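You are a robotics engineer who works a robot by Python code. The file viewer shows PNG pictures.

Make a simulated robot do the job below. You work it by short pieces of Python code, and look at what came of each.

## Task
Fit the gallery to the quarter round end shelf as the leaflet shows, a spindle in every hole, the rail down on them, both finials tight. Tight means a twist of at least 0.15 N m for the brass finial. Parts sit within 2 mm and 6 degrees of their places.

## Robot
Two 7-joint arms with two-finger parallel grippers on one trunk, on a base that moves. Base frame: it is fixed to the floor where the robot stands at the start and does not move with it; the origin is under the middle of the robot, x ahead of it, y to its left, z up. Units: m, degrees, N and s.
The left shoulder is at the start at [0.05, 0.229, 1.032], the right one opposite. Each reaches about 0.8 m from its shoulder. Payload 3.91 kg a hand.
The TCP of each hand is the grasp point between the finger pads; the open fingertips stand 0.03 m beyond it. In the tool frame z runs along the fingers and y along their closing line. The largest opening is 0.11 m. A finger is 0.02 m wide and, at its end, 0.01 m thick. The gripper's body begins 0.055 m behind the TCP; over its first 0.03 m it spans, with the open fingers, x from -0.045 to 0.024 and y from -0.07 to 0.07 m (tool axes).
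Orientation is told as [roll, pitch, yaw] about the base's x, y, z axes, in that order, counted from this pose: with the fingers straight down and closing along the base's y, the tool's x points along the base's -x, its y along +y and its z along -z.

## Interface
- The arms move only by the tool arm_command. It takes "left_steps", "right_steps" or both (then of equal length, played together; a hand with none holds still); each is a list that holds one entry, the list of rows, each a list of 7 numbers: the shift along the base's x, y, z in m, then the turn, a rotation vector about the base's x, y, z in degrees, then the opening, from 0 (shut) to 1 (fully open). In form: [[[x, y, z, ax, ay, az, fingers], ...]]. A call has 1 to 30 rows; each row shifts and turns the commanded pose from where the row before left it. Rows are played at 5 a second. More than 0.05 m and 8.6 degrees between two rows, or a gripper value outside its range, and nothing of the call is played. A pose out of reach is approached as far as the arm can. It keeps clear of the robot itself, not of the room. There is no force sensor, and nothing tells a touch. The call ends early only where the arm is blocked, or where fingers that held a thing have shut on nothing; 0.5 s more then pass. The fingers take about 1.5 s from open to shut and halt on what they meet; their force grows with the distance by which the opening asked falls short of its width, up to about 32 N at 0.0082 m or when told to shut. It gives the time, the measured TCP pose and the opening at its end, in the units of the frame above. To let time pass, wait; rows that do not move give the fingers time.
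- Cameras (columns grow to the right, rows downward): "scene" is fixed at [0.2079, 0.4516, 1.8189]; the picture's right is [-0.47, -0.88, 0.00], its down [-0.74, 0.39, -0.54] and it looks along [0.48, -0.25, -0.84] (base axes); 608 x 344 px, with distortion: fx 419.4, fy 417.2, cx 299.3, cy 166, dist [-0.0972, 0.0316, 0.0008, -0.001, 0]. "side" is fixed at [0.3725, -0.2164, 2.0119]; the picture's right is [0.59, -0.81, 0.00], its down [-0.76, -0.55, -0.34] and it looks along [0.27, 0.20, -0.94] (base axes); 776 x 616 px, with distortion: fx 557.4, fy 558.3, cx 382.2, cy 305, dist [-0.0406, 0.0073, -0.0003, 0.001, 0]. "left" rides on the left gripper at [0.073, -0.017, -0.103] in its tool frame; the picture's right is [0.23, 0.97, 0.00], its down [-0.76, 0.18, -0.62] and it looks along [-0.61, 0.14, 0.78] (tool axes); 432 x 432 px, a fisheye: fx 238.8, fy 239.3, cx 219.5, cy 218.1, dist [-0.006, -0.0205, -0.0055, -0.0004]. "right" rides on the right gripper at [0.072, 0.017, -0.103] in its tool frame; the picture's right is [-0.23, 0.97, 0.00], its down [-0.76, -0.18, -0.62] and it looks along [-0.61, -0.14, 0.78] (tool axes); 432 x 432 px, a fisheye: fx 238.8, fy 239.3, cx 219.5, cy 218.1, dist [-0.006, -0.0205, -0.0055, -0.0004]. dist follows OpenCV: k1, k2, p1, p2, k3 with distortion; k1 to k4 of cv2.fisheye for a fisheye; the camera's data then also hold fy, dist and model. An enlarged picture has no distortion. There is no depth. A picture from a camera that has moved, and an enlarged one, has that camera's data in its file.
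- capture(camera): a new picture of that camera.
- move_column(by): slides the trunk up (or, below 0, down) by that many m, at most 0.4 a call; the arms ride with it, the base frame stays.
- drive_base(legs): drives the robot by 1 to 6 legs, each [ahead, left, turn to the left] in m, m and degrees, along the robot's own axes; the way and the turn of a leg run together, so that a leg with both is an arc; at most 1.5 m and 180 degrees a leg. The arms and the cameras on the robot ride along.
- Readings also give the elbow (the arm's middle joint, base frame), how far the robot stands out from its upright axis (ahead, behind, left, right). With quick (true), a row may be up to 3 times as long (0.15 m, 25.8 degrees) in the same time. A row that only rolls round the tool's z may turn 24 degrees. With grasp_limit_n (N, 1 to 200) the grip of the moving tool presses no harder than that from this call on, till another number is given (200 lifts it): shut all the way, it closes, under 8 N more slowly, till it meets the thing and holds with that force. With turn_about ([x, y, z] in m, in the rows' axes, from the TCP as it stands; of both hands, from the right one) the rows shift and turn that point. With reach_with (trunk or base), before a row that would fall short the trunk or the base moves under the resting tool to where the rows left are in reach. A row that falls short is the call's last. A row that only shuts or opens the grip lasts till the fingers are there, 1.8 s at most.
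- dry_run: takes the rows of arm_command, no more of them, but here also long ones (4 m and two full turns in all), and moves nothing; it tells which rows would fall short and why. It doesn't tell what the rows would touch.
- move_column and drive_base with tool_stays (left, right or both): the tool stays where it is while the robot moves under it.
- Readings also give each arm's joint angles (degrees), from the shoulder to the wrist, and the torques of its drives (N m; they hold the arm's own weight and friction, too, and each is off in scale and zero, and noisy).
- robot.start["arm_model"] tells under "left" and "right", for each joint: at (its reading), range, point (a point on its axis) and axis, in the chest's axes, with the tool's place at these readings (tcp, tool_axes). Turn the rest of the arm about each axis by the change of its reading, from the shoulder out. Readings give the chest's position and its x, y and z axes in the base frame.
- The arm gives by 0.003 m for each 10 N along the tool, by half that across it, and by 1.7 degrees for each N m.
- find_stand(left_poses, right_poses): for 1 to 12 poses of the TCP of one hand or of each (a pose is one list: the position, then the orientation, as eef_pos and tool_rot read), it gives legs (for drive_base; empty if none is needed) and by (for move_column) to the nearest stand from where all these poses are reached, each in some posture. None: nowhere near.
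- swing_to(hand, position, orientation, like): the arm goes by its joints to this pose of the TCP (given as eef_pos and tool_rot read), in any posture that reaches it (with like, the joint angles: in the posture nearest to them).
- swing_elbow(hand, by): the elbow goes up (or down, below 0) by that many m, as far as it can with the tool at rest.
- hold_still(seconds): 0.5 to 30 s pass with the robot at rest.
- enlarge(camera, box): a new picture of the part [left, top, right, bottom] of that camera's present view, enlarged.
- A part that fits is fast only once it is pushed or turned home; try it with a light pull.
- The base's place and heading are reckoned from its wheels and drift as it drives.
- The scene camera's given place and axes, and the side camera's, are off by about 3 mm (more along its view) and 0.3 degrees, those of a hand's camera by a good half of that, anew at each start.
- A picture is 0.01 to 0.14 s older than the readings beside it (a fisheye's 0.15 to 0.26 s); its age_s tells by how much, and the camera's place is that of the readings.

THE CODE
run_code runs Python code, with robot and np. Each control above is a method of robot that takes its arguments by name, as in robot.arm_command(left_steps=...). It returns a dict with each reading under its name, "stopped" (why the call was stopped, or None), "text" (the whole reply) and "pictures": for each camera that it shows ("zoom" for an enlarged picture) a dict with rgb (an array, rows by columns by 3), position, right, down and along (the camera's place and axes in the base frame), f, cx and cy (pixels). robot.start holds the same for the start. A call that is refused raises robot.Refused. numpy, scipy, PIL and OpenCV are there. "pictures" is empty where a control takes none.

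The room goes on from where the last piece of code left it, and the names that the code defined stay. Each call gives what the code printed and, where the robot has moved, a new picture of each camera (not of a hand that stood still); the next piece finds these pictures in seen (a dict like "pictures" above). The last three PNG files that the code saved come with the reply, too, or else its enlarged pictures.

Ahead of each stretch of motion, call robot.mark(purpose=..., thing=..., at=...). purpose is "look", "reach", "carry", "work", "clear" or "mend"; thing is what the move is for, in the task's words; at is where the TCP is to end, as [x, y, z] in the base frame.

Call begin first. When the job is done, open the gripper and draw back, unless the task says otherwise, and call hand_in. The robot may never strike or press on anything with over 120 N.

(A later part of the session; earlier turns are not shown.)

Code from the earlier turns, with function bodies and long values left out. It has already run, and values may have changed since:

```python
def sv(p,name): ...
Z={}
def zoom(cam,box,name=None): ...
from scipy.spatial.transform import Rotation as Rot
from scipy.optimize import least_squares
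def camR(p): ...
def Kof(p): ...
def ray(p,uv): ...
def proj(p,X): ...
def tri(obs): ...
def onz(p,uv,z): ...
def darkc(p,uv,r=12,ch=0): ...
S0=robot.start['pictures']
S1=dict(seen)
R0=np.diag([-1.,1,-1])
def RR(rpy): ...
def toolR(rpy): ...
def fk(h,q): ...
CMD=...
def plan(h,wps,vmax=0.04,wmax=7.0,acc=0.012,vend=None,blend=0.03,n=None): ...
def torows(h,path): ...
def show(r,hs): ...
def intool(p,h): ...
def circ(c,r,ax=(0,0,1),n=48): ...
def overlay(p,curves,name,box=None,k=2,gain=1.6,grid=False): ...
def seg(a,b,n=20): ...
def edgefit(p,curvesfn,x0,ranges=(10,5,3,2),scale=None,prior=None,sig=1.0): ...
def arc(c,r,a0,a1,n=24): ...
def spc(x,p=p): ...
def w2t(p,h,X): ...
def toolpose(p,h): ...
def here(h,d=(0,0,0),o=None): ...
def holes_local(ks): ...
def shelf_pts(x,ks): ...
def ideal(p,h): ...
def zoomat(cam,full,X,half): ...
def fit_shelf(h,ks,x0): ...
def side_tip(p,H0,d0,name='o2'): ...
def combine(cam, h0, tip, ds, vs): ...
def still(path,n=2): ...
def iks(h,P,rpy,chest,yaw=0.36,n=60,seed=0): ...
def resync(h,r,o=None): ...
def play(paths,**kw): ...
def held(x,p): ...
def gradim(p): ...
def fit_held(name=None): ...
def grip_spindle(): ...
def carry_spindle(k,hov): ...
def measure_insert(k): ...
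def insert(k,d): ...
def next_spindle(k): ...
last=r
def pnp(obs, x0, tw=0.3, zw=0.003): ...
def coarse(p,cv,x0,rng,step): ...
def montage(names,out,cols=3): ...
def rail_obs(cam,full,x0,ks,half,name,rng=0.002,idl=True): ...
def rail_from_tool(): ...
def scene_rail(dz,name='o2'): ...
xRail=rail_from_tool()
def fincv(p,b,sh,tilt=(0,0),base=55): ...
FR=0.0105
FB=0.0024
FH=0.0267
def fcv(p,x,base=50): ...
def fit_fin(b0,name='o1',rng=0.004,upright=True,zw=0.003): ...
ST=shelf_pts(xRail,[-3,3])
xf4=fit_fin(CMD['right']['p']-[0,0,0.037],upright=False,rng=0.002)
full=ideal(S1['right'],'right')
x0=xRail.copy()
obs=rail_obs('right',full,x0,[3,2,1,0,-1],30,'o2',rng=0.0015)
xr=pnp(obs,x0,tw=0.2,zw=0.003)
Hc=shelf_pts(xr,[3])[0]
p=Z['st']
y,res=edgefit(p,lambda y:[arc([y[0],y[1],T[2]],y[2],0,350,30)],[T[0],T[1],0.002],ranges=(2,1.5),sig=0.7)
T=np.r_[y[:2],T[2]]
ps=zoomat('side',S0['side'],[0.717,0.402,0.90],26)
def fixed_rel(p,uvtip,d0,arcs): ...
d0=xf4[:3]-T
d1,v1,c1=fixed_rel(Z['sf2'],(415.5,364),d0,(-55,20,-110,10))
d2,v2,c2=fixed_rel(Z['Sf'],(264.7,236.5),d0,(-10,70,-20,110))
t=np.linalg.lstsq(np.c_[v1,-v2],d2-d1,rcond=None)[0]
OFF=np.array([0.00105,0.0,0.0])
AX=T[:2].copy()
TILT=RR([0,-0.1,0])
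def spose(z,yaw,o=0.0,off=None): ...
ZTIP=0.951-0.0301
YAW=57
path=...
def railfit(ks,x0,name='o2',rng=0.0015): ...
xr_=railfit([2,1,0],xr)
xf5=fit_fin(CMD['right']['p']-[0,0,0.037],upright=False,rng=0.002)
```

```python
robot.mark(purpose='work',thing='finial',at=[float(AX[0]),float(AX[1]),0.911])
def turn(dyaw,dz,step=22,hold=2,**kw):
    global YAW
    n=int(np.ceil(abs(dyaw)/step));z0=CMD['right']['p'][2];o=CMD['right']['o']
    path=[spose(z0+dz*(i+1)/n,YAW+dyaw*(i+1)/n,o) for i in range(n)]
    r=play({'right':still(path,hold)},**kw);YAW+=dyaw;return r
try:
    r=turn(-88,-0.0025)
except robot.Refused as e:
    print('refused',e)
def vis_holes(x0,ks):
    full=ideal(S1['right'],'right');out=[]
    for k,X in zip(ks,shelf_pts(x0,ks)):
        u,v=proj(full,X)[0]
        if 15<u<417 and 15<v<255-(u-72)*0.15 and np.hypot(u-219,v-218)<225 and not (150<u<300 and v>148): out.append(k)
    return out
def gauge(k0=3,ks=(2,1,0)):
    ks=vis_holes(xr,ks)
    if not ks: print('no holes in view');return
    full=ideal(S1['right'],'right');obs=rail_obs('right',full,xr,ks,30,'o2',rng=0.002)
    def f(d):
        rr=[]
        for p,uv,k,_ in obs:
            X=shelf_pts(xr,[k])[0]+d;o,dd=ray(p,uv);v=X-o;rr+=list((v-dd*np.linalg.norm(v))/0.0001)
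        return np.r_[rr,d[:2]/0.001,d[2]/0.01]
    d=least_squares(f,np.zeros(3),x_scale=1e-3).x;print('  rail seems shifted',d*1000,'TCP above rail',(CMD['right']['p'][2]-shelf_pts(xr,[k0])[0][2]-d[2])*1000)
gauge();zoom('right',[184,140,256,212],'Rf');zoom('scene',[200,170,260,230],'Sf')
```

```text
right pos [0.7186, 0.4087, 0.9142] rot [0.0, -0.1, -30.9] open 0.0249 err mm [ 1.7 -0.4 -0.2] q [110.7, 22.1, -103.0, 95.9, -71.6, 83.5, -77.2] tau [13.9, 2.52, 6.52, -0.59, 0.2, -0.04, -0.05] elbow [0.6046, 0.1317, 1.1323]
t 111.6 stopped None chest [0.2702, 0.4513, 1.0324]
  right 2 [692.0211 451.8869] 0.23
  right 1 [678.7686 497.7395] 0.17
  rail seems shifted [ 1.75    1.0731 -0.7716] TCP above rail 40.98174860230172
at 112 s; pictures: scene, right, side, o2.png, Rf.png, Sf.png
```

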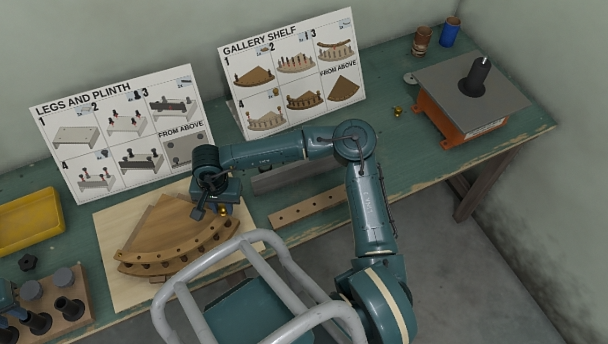

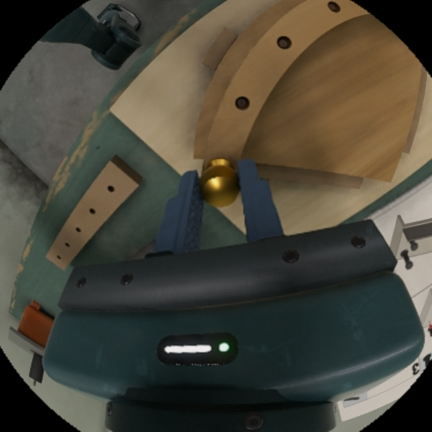

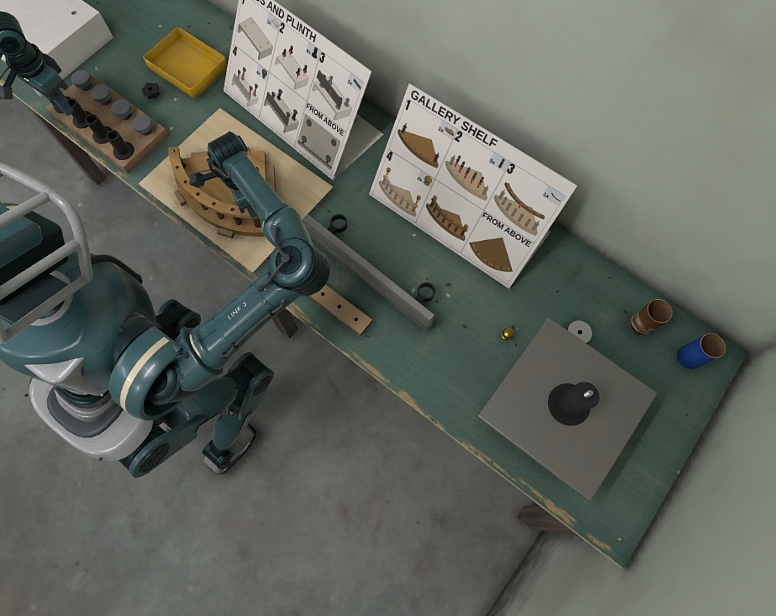

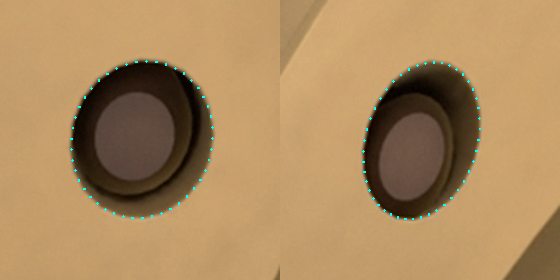

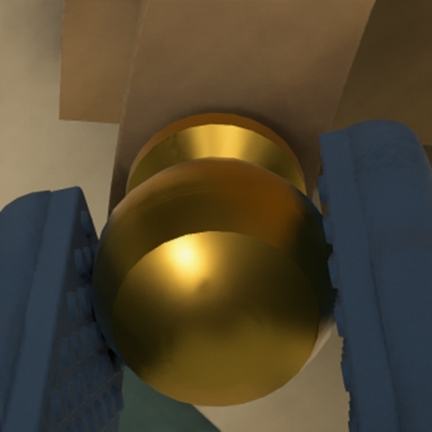

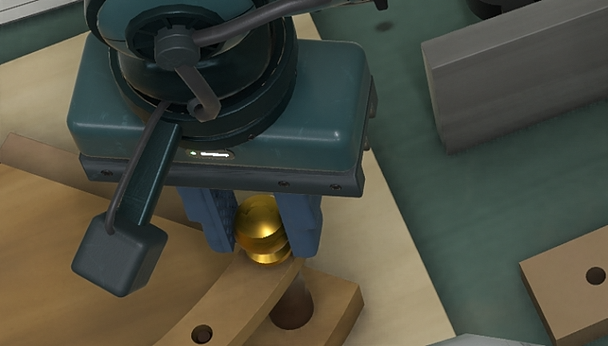

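```python
r=turn(-115,-0.003)
gauge();zoom('right',[184,140,256,212],'Rf');zoom('scene',[200,170,260,230],'Sf')
```

```text
right pos [0.7164, 0.4096, 0.9139] rot [0.0, 0.1, -146.2] open 0.0249 err mm [1.2 0.6 2.5] q [120.9, 18.8, -116.1, 96.0, -61.4, 73.9, 33.9] tau [10.24, 2.97, 4.36, -1.9, -0.28, -0.37, -0.08] elbow [0.59, 0.1469, 1.1782]
t 113.5 stopped None chest [0.2695, 0.4519, 1.0315]
  right 1 [679.5261 494.7405] 0.42
  right 0 [675.5907 541.4508] 0.48
  rail seems shifted [ 0.5585 -0.4162 -3.5888] TCP above rail 40.79747091356217
at 114 s; pictures: scene, right, side, o2.png, Rf.png, Sf.png
```

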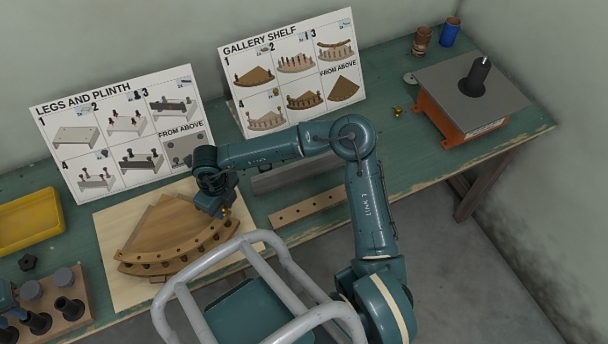

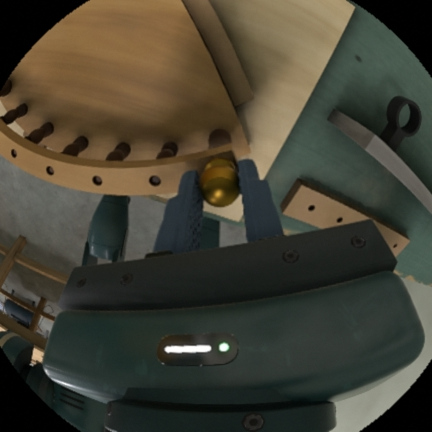

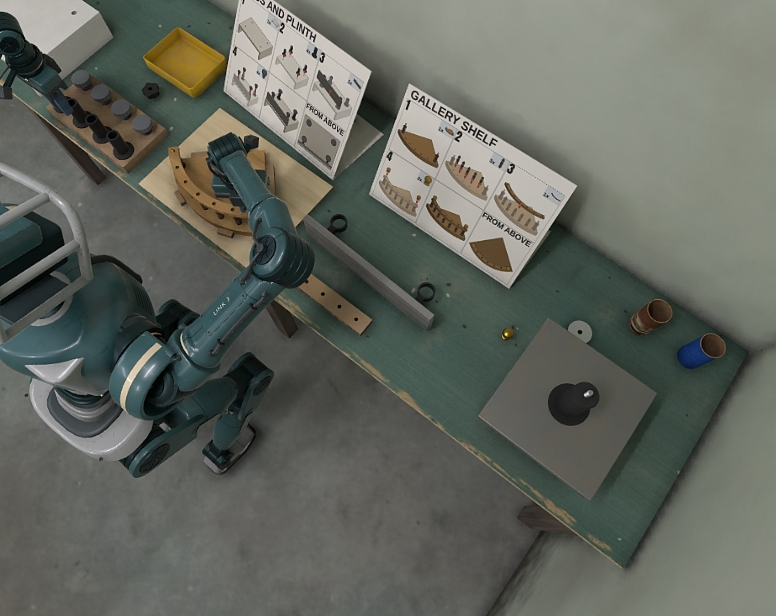

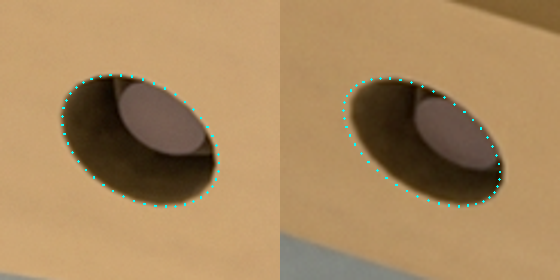

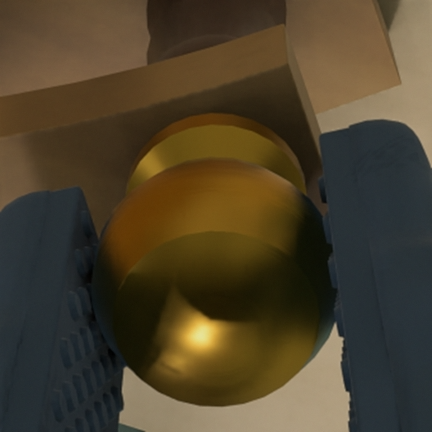

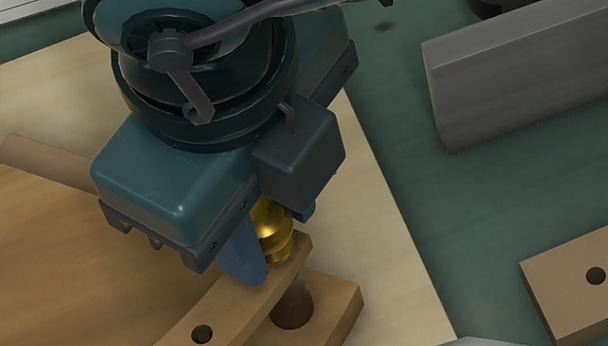

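```python
Z['Sf_a']=Z['Sf']
r=turn(-132,0.0)
gauge();zoom('right',[184,140,256,212],'Rf');zoom('scene',[200,170,260,230],'Sf')
Z['sf3']=zoomat('side',S0['side'],[0.717,0.402,0.89],36);sv(Z['sf3'],'a.png')
```

```text
right pos [0.7163, 0.4118, 0.914] rot [-0.2, -0.3, 82.0] open 0.0252 err mm [0.1 1.2 2.6] q [134.1, 9.6, -134.2, 95.9, -42.9, 60.7, 154.9] tau [10.39, 2.88, 2.29, -2.28, -0.26, -0.29, 0.02] elbow [0.5572, 0.1919, 1.2362]
t 115.2 stopped None chest [0.2694, 0.452, 1.0312]
no holes in view
at 115 s; pictures: scene, right, side, Rf.png, Sf.png, a.png
```

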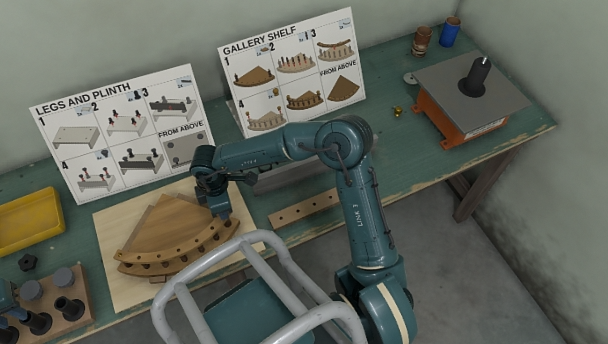

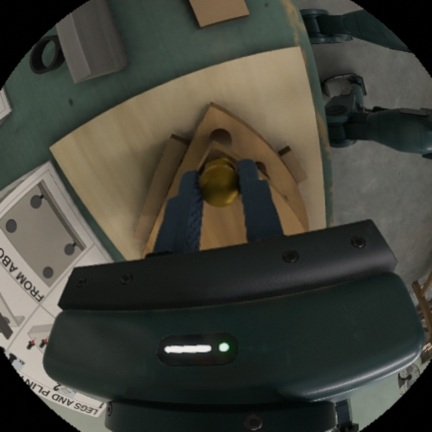

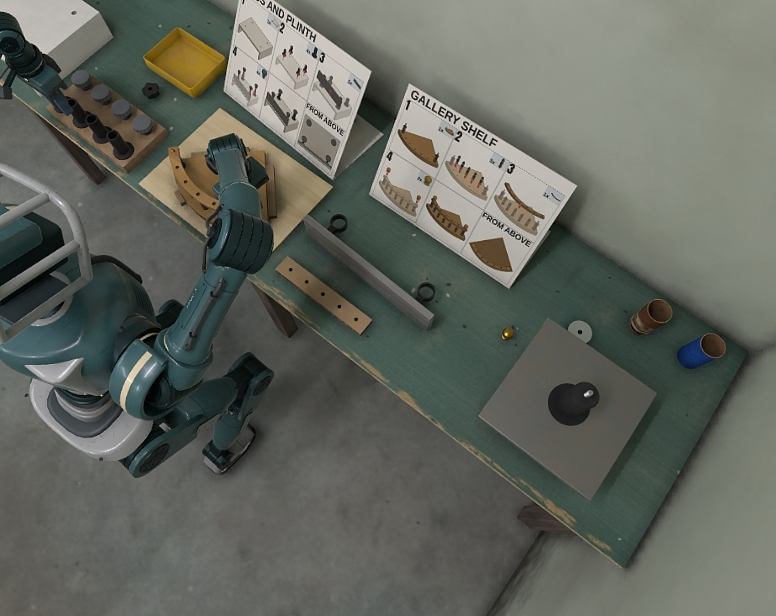

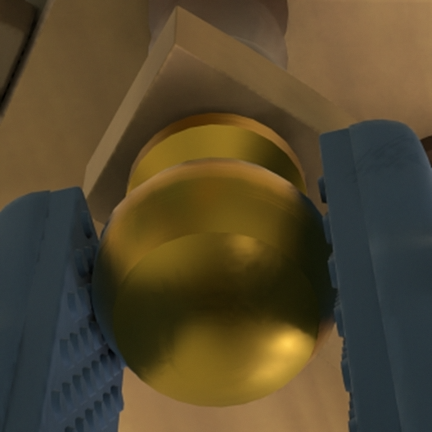

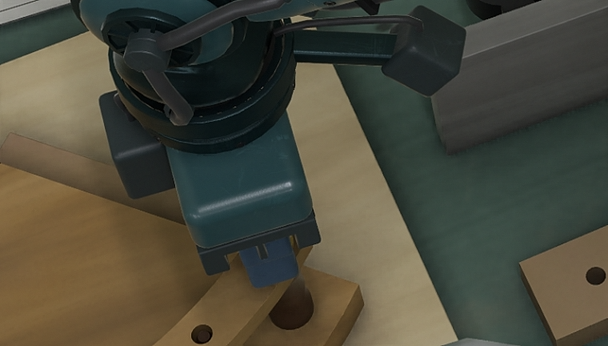

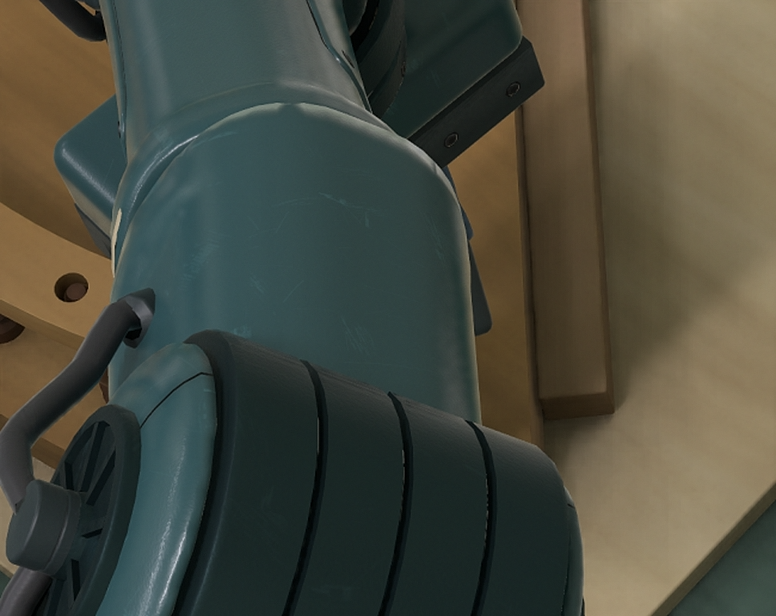

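```python
def unwind(dyaw,z):
    global YAW,OFF
    z0=CMD['right']['p'][2]
    play({'right':[spose((z0+z)/2,YAW,0.2),spose(z,YAW,0.26),spose(z,YAW,0.35)]},quiet=True)
    OFF=np.zeros(3)
    return turn(dyaw,0,step=23.5)
r=unwind(335,0.9135)
def fcv(p,x,base=50):
    b=np.array(x[:3]);a=np.degrees(np.arctan2(p['position'][1]-b[1],p['position'][0]-b[0]))
    ax=np.array([x[3],x[4],FH]);ax/=np.linalg.norm(ax);R=Rot.align_vectors([ax],[[0,0,1]])[0]
    return [R.apply(arc([0,0,0],FR,a-40,a+40,16))+b,R.apply(arc([0,0,FB],FR,a-base,a+base,20))+b,R.apply(arc([0,0,FH],FR,a-110,a+110,50))+b]
xf6=fit_fin(CMD['right']['p']-[0,0,0.0368],upright=True,rng=0.002)
gauge()
Z['sf3']=zoomat('side',S0['side'],[0.717,0.402,0.89],36);sv(Z['sf3'],'a.png')
```

```text
right pos [0.7161, 0.4094, 0.9134] rot [0.2, -0.3, 57.0] open 0.0385 err mm [ 0.1 -0.2 -0.1] q [103.8, 23.3, -94.5, 95.9, -77.3, 89.3, -163.5] tau [14.12, 1.94, 6.55, -0.36, 0.2, -0.08, -0.01] elbow [0.6101, 0.125, 1.0996]
t 119.6 stopped None chest [0.2704, 0.4512, 1.0321]
  finial foot [715.0653 409.9823 877.3278] rel [ -0.9794   0.3857 -36.1725] tool [ 0.2444  1.0844 36.1707] tilt deg [-0.  0.] 0.18
  right 1 [673.6988 495.4618] 0.1
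  rail seems shifted [-2.5073  0.2078 -1.4351] TCP above rail 40.74294001022045
at 120 s; pictures: scene, right, side, o1.png, o2.png, a.png
```

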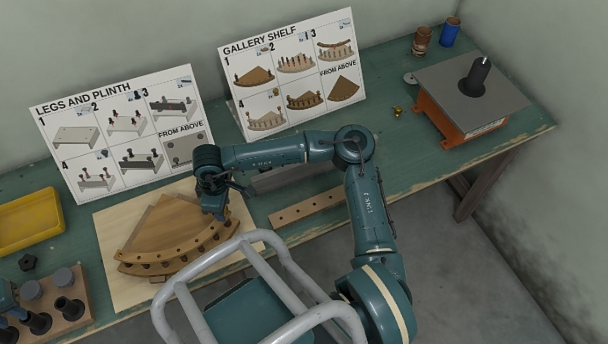

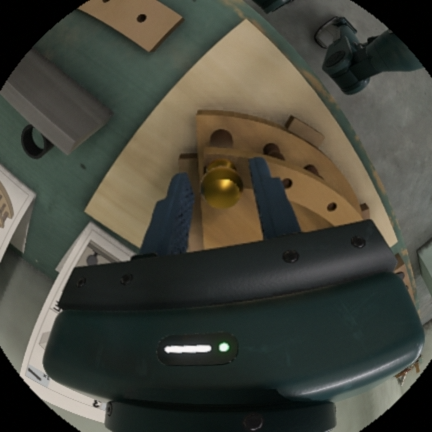

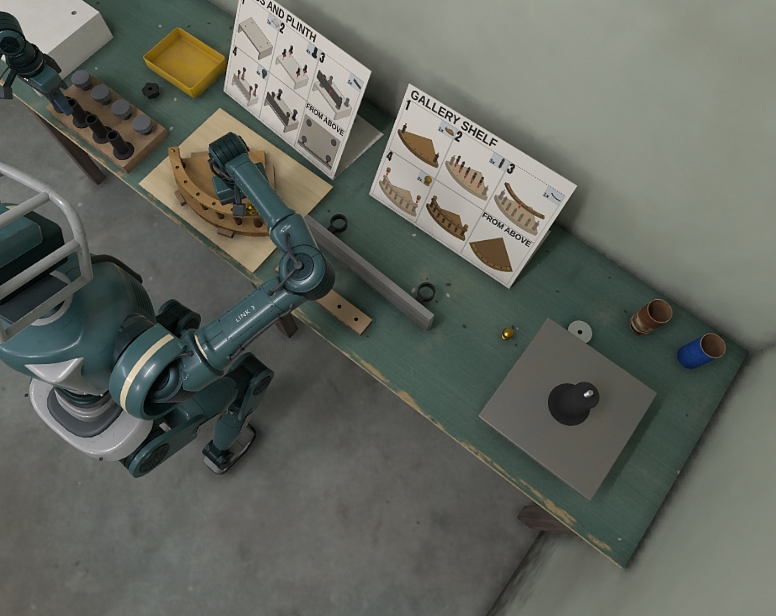

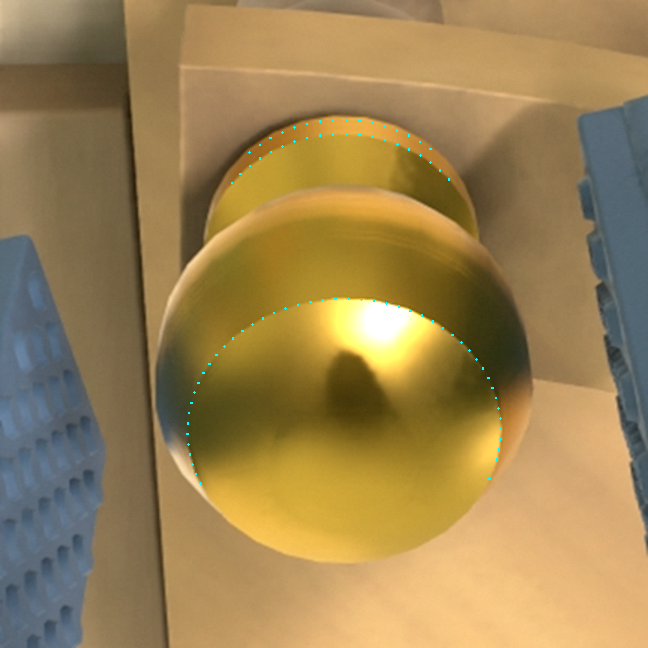

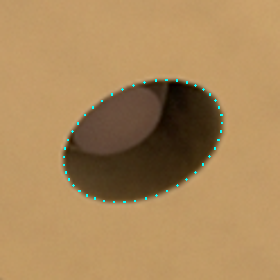

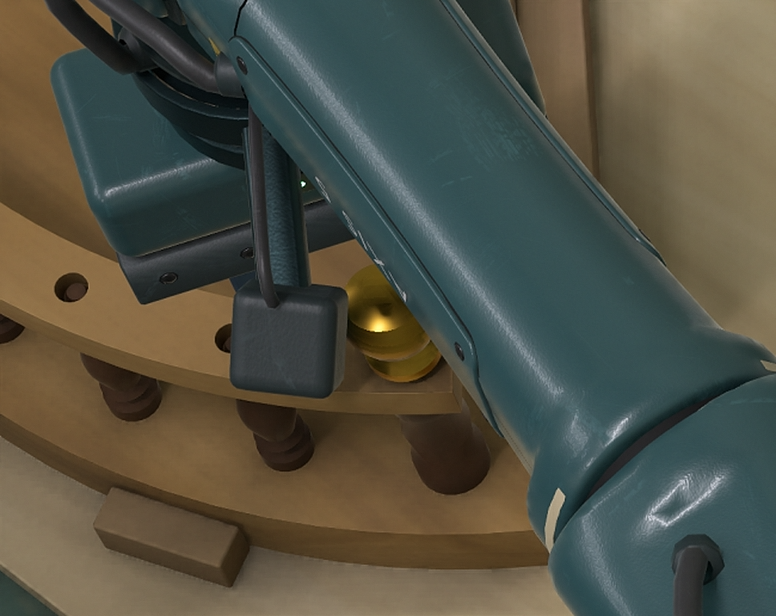

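```python
def gap_fixed(p,P0,g0,arcs_post=(-70,70),arcs_cap=(-60,5),name='o3'):
    a=np.degrees(np.arctan2(p['position'][1]-P0[1],p['position'][0]-P0[0]))
    cp=lambda y:[arc([y[0],y[1],0.811],PR,a+arcs_post[0],a+arcs_post[1],40)]
    y,res=edgefit(p,cp,coarse(p,cp,P0,0.002,0.0003),ranges=(3,2,1.5),sig=0.7)
    cf=lambda g:[arc([y[0]+g[1],y[1]+g[2],0.873+g[0]+FH],FR,a+arcs_cap[0],a+arcs_cap[1],30)]
    g,res2=edgefit(p,cf,[g0,0,0],ranges=(5,3,2,1.5),sig=0.7,prior=lambda g:g[1:]*1e5)
    u=proj(p,[y[0],y[1],0.855])[0].astype(int);s=int(np.linalg.norm(proj(p,[y[0],y[1],0.855])-proj(p,[y[0],y[1],0.93])))+10
    overlay(p,cp(y)+cf(g)+[arc([y[0],y[1],0.873],FR,a-60,a+60,14)],name,box=[u[0]-s,u[1]-s,u[0]+s,u[1]+s],k=320/s,gain=1.5)
    print('  post',y*1000,round(res,2),'gap mm',round(g[0]*1000,2),round(res2,2));return g[0]
p=Z['sf3'];P0=onz(p,(451,460),0.811);a=np.degrees(np.arctan2(p['position'][1]-P0[1],p['position'][0]-P0[0]))
y,res=edgefit(p,lambda y:[arc([y[0],y[1],0.811],y[2],a-85,a+85,40)],[P0[0],P0[1],0.0105],ranges=(4,3,2));print(y*1000,res);PR=y[2];P0=y[:2]
gap_fixed(p,P0,0.003)
AX=AX+[-0.0005,0.0002]
def regrip(z=None,**kw):
    z=CMD['right']['p'][2] if z is None else z
    return play({'right':[spose(z,YAW,0.28),spose(z,YAW,0.0)]},**kw)
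r=regrip()
for i in range(2):
    r=turn(-167.5,-0.0007,step=21,hold=0)
    if abs(r['right_joint torques'][6])>0.15: break
```

```text
[715.254  400.6289  10.3758] 0.08260206733369672
  post [715.2587 400.6426] 0.08 gap mm 3.95 0.22
right pos [0.7161, 0.4106, 0.9123] rot [0.1, -0.3, 56.9] open 0.0246 err mm [ 0.6  0.8 -1.2] q [103.8, 23.3, -94.5, 96.1, -77.3, 89.3, -163.2] tau [14.01, 2.2, 6.61, -0.21, 0.12, -0.05, -0.01] elbow [0.6123, 0.1248, 1.0991]
t 120.6 stopped None chest [0.2704, 0.4512, 1.0321]
right pos [0.7162, 0.411, 0.9118] rot [0.1, -0.2, -110.6] open 0.0248 err mm [ 0.7  1.2 -1. ] q [115.1, 20.7, -108.9, 95.9, -67.4, 79.2, 1.1] tau [13.79, 2.41, 6.08, -1.34, 0.17, -0.1, 0.0] elbow [0.6, 0.14, 1.1528]
t 122.7 stopped None chest [0.2704, 0.4512, 1.0323]
right pos [0.7155, 0.4094, 0.9117] rot [-0.1, -0.3, 81.6] open 0.0248 err mm [-0.  -0.4 -0.4] q [132.7, 10.9, -132.5, 96.1, -45.4, 61.7, 156.8] tau [11.57, 2.89, 3.32, -1.88, 0.18, -0.04, 0.03] elbow [0.5618, 0.1843, 1.2313]
t 124.7 stopped None chest [0.2703, 0.4513, 1.0322]
at 125 s; pictures: scene, right, side, o3.png
```

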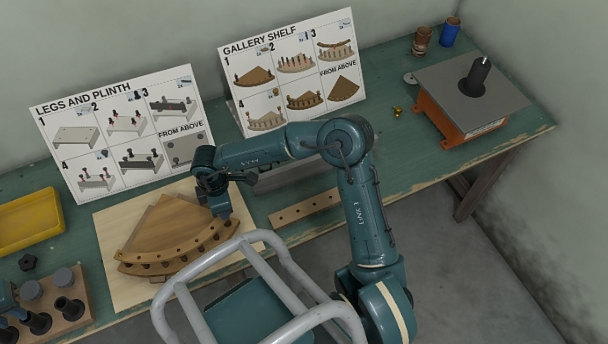

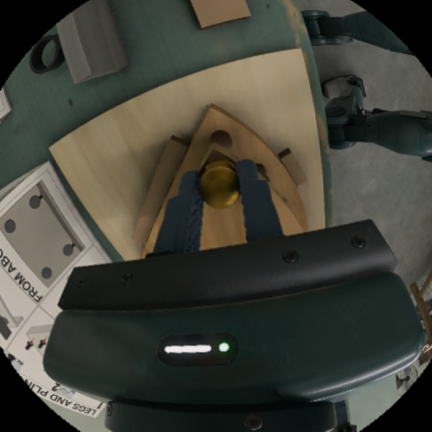

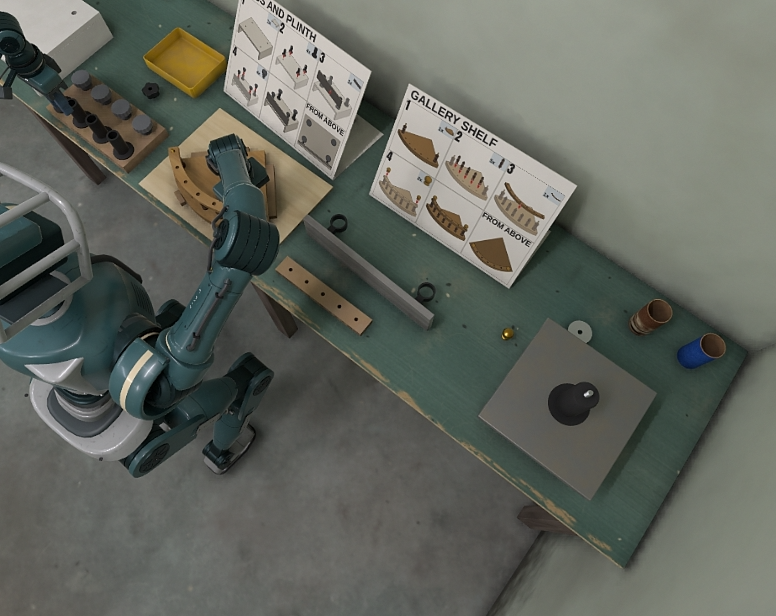

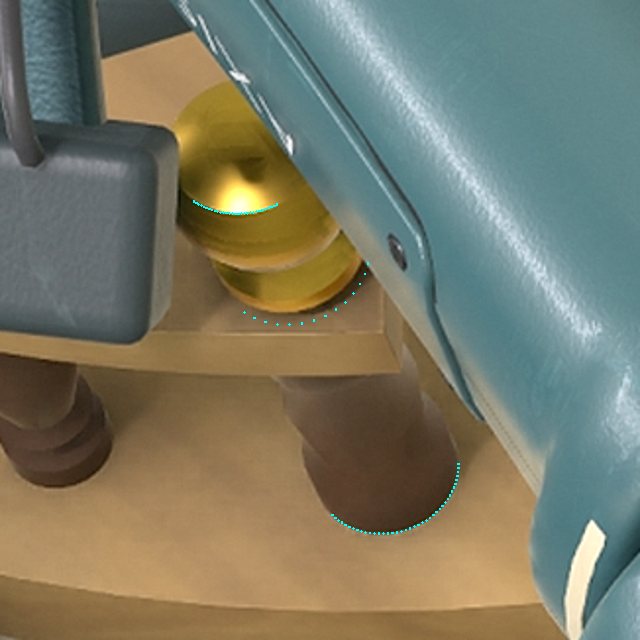

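```python
def unwind(dyaw,z):
    global YAW,OFF
    z0=CMD['right']['p'][2]
    play({'right':[spose(z,YAW,0.33)]},quiet=True)
    OFF=np.zeros(3)
    assert last['right_opening']>0.029
    return turn(dyaw,0,step=23.5)
r=unwind(335,CMD['right']['p'][2])
xf6=fit_fin(CMD['right']['p']-[0,0,0.036],upright=True,rng=0.002)
Z['sf3']=zoomat('side',S0['side'],[0.717,0.402,0.89],36);gap_fixed(Z['sf3'],P0,0.003)
```

```text
right pos [0.7166, 0.4103, 0.9118] rot [0.0, 0.1, 57.0] open 0.0365 err mm [ 1.1  0.5 -0.3] q [103.3, 23.0, -94.2, 95.8, -77.7, 90.0, -163.2] tau [13.58, 1.74, 6.48, -0.06, 0.11, -0.12, -0.02] elbow [0.6132, 0.1257, 1.0961]
t 128.7 stopped None chest [0.2704, 0.4513, 1.0319]
  finial foot [715.6159 409.7878 875.4637] rel [  0.0712  -0.0089 -36.6366] tool [ 0.0035 -0.0109 36.6367] tilt deg [-0. -0.] 0.29
  post [715.3288 400.5838] 0.1 gap mm 2.99 0.2
at 129 s; pictures: scene, right, side, o1.png, o3.png
```

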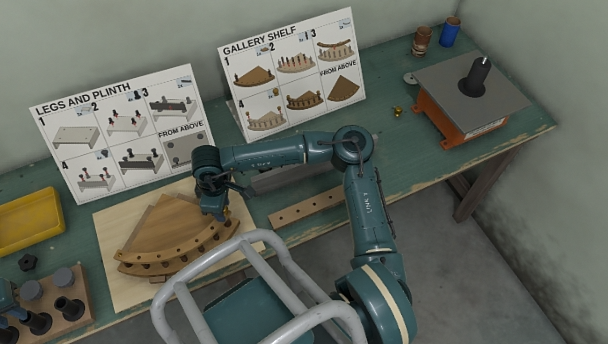

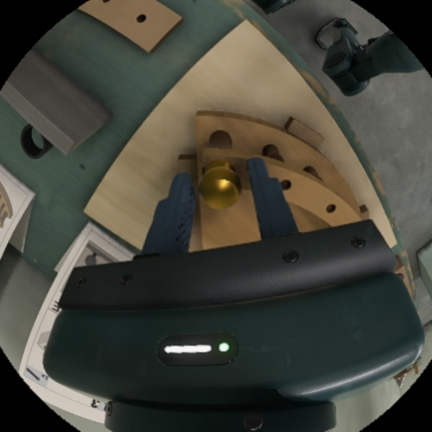

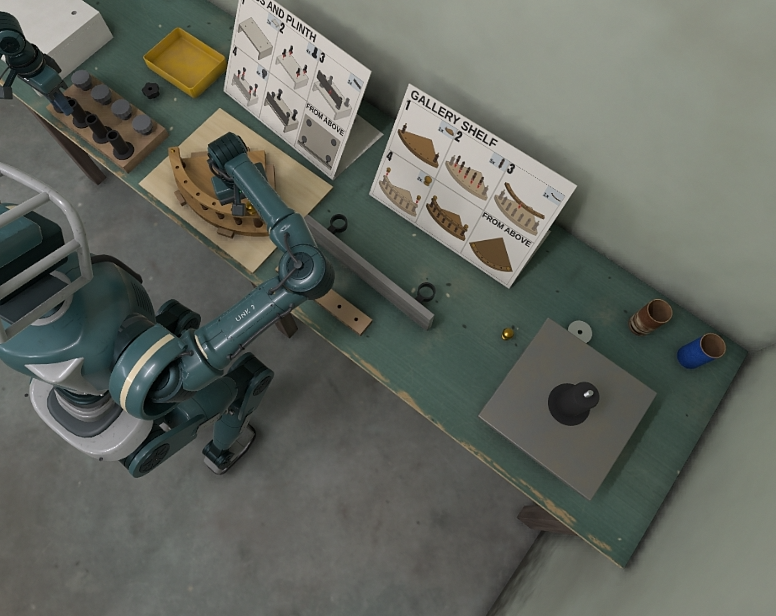

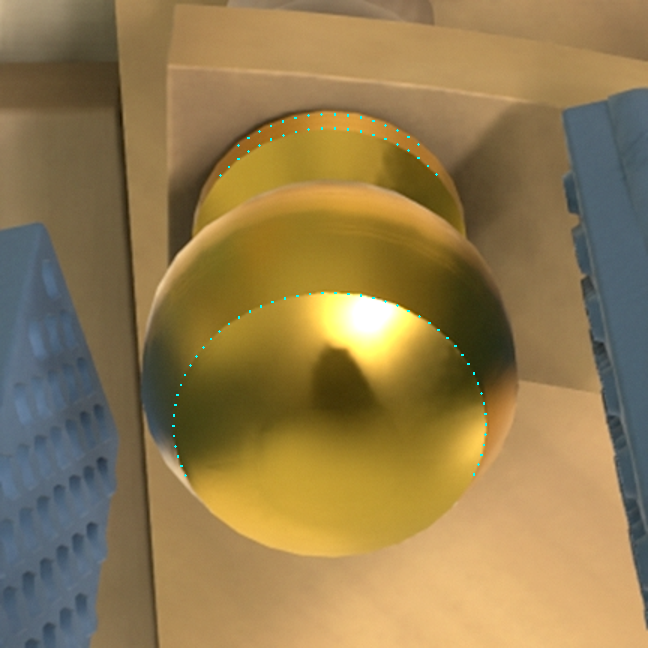

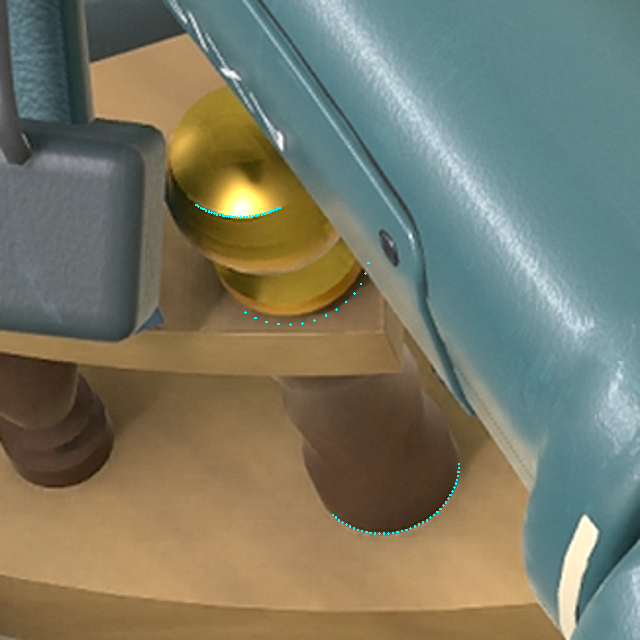

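```python
def stroke(parts,total=335,lim=0.13):
    done=0
    for i in range(parts):
        r=turn(-total/parts,-0.001*total/360/parts,step=24-0.05,hold=0,quiet=True);done+=total/parts
        ye=(r['right_tool_rot'][2]-YAW+180)%360-180
        print('   turned',round(done),'q7',r['right_joint angles'][6],'tau',r['right_joint torques'],'yaw lag',round(ye,2),'z err',round((r['right_eef_pos'][2]-CMD['right']['p'][2])*1000,1),'open',r['right_opening'])
        if abs(r['right_joint torques'][6])>lim: return done,True
    return done,False
regrip(quiet=True);done,tight=stroke(1)
if not tight:
    r=unwind(335,CMD['right']['p'][2])
    xf6=fit_fin(CMD['right']['p']-[0,0,0.0365],upright=True,rng=0.002)
    Z['sf3']=zoomat('side',S0['side'],[0.717,0.402,0.89],36);gap_fixed(Z['sf3'],P0,0.002)
```

```text
turned 335 q7 157.6 tau [13.18, 3.06, 4.54, -2.41, 0.06, -0.19, 0.02] yaw lag -0.1 z err -0.6 open 0.0245
right pos [0.7156, 0.4087, 0.9108] rot [-0.1, -0.2, 56.8] open 0.0366 err mm [ 0.1 -1.1 -0.4] q [103.3, 23.4, -94.4, 96.3, -77.8, 89.3, -163.1] tau [13.6, 2.52, 6.97, -0.08, 0.13, -0.06, -0.05] elbow [0.6135, 0.1234, 1.0975]
t 137.5 stopped None chest [0.2704, 0.4512, 1.0323]
  finial foot [715.6218 410.6066 875.1917] rel [  0.0771   0.81   -35.978 ] tool [-0.6871  0.4292 35.978 ] tilt deg [-0.  0.] 0.16
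  post [715.4542 400.6477] 0.09 gap mm 2.18 0.2
at 138 s; pictures: scene, side, o1.png, o3.png
```

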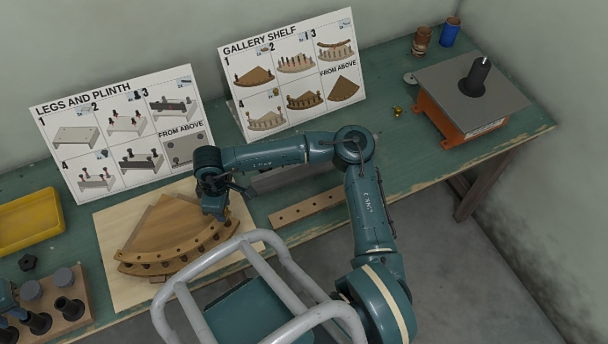

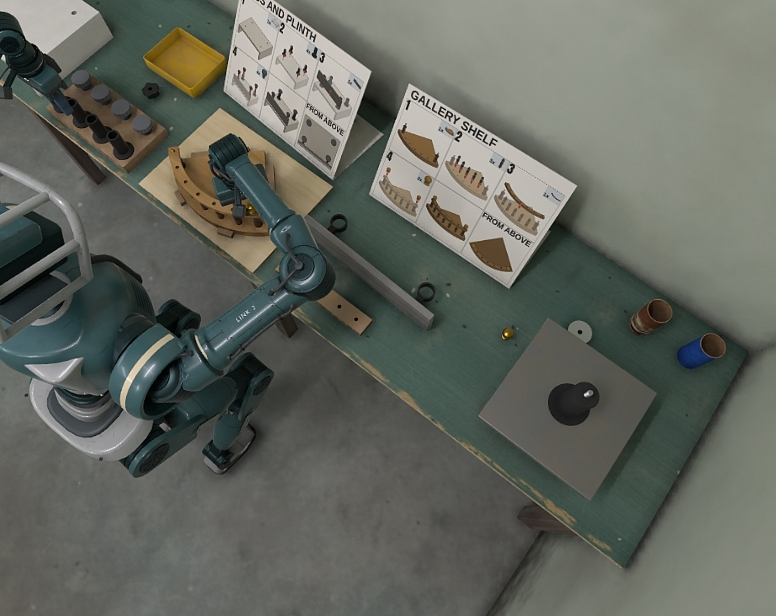

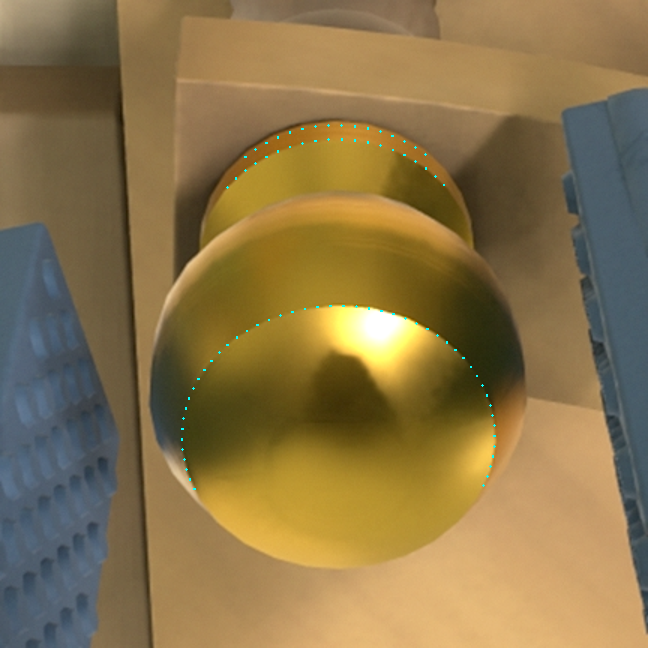

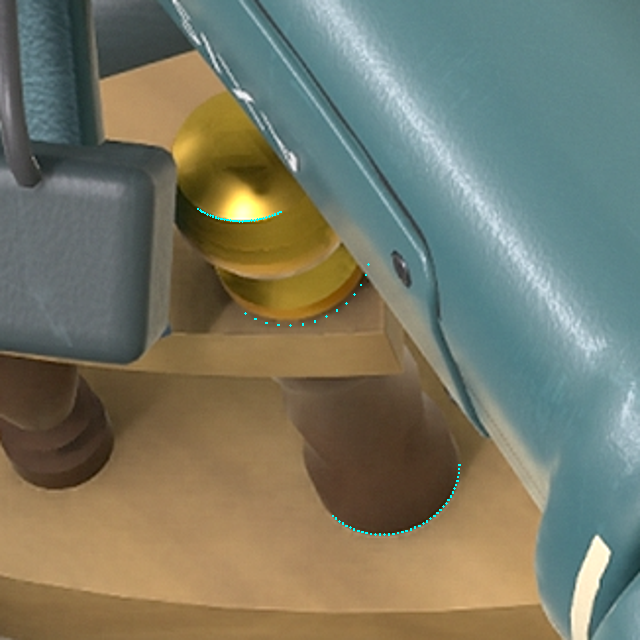

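```python
AX=AX+[0.0001,0.0003]
regrip(quiet=True);done,tight=stroke(2)
if not tight:
    r=unwind(335,CMD['right']['p'][2])
    xf6=fit_fin(CMD['right']['p']-[0,0,0.0365],upright=True,rng=0.002)
    Z['sf3']=zoomat('side',S0['side'],[0.717,0.402,0.89],36);gap_fixed(Z['sf3'],P0,0.001)
```

```text
turned 168 q7 1.4 tau [12.89, 1.82, 6.09, -0.95, 0.1, -0.94, 0.04] yaw lag -0.2 z err -1.6 open 0.0251
   turned 335 q7 158.3 tau [11.44, 3.33, 3.31, -3.33, -0.15, -0.16, 0.03] yaw lag -0.3 z err -1.7 open 0.0251
right pos [0.7163, 0.4104, 0.907] rot [0.0, -0.3, 56.7] open 0.0367 err mm [ 0.7  0.3 -3.2] q [102.9, 23.3, -94.3, 96.1, -78.1, 89.3, -163.0] tau [13.39, 2.56, 7.02, -0.39, 0.13, -0.07, -0.07] elbow [0.6159, 0.1305, 1.0955]
t 146.6 stopped None chest [0.2704, 0.4512, 1.0325]
  finial foot [715.2528 410.0784 875.3104] rel [ -0.3919  -0.0182 -34.9287] tool [ 0.2619  0.3699 34.928 ] tilt deg [-0.  0.] 0.22
  post [715.5772 400.6211] 0.09 gap mm 1.19 0.19
at 147 s; pictures: scene, side, o1.png, o3.png
```

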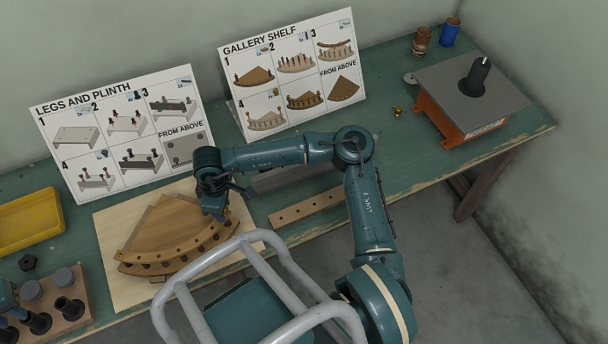

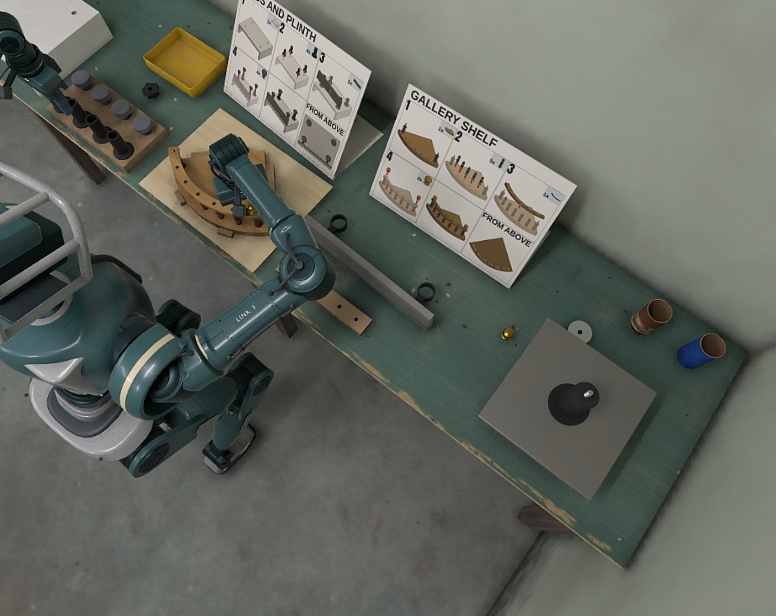

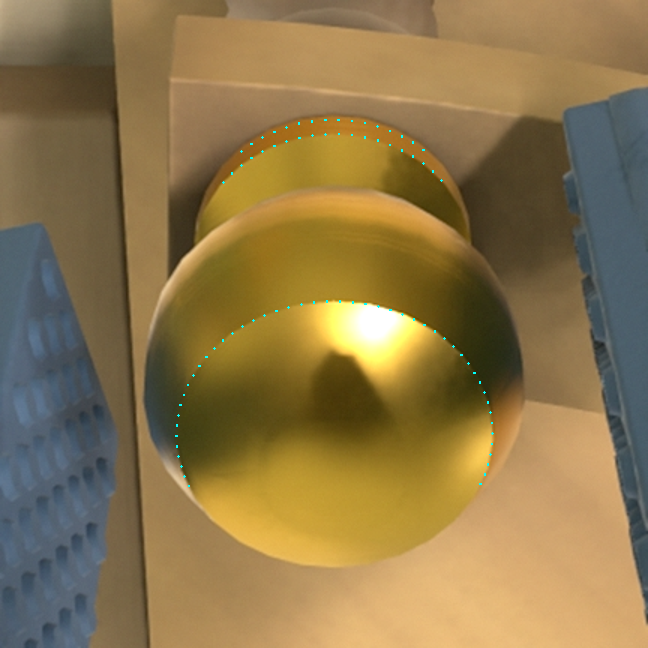

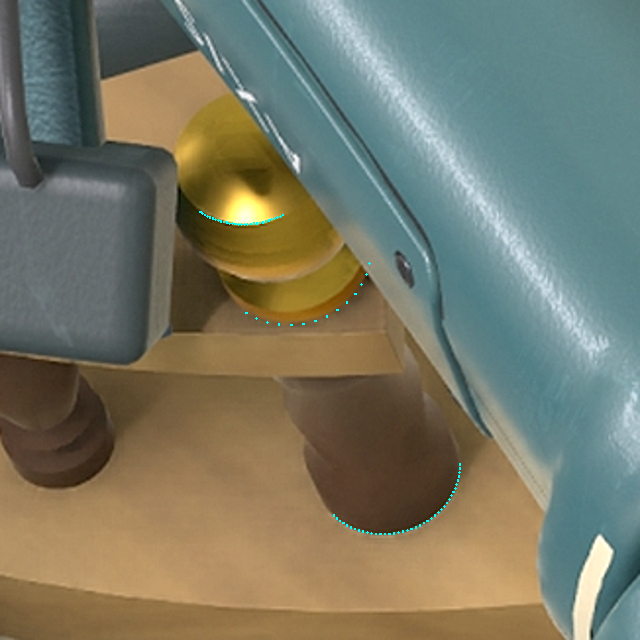

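```python
regrip(quiet=True);done,tight=stroke(5)
print(done,tight)
zoom('right',[184,140,256,212],'Rf');zoom('scene',[200,170,260,230],'Sf')
```

```text
turned 67 q7 -96.4 tau [14.04, 2.04, 6.67, -0.22, 0.19, -0.18, 0.01] yaw lag -0.4 z err -3.2 open 0.025
   turned 134 q7 -30.7 tau [13.61, 2.63, 6.54, -0.82, 0.21, -0.18, -0.01] yaw lag -0.3 z err -3.2 open 0.025
   turned 201 q7 33.6 tau [13.66, 3.08, 6.24, -1.3, 0.06, -0.27, 0.14] yaw lag 0.0 z err -2.1 open 0.0251
201.0 True
at 151 s; pictures: scene, right, side, Rf.png, Sf.png
```

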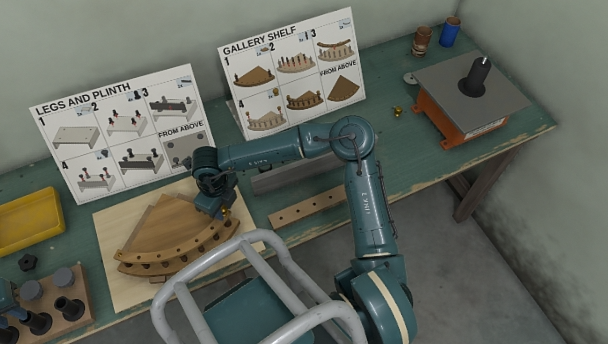

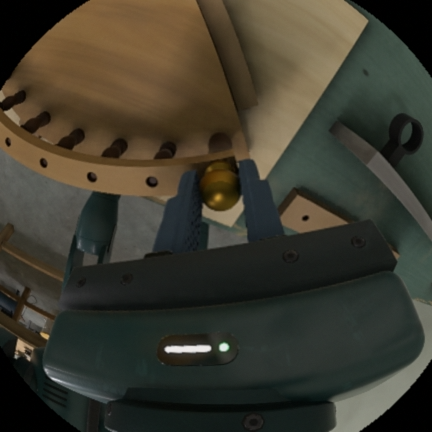

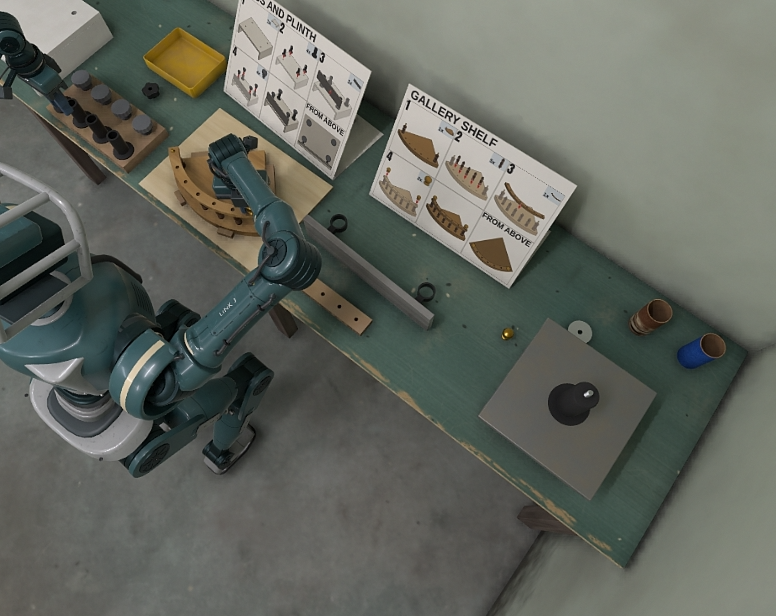

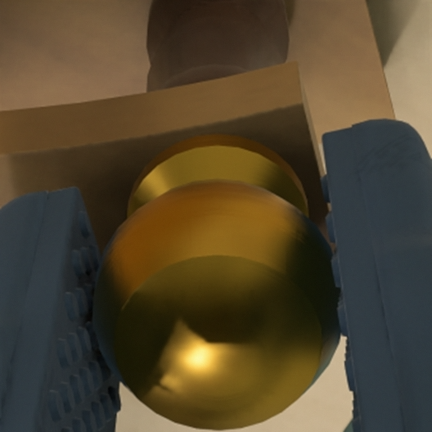

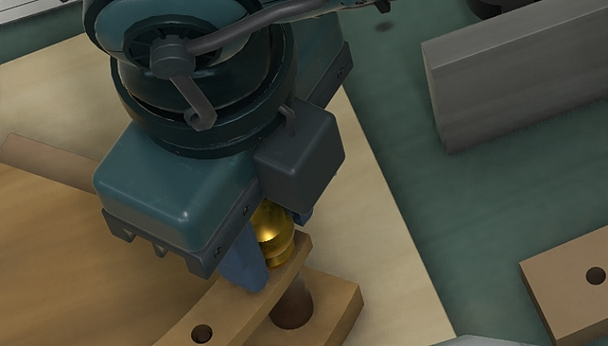

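```python
def tighten(step=10,nmax=4,target=0.30,force=26):
    for i in range(nmax):
        r=turn(-step,0,hold=0,quiet=True,grasp_limit_n=force)
        print('   q7',r['right_joint angles'][6],'tau',r['right_joint torques'],'lag',round((r['right_tool_rot'][2]-YAW+180)%360-180,2),'open',r['right_opening'])
        if r['right_joint torques'][6]>=target: return True
    return False
print(tighten(nmax=3))
zoom('right',[184,140,256,212],'Rf');zoom('scene',[200,170,260,230],'Sf')
```

```text
q7 43.0 tau [14.03, 3.43, 5.53, -2.33, -0.28, 0.09, 0.14] lag 0.1 open 0.0243
   q7 52.3 tau [13.63, 2.42, 5.73, -1.7, 0.33, -0.18, 0.36] lag 0.6 open 0.0247
True
at 152 s; pictures: scene, right, side, Rf.png, Sf.png
```

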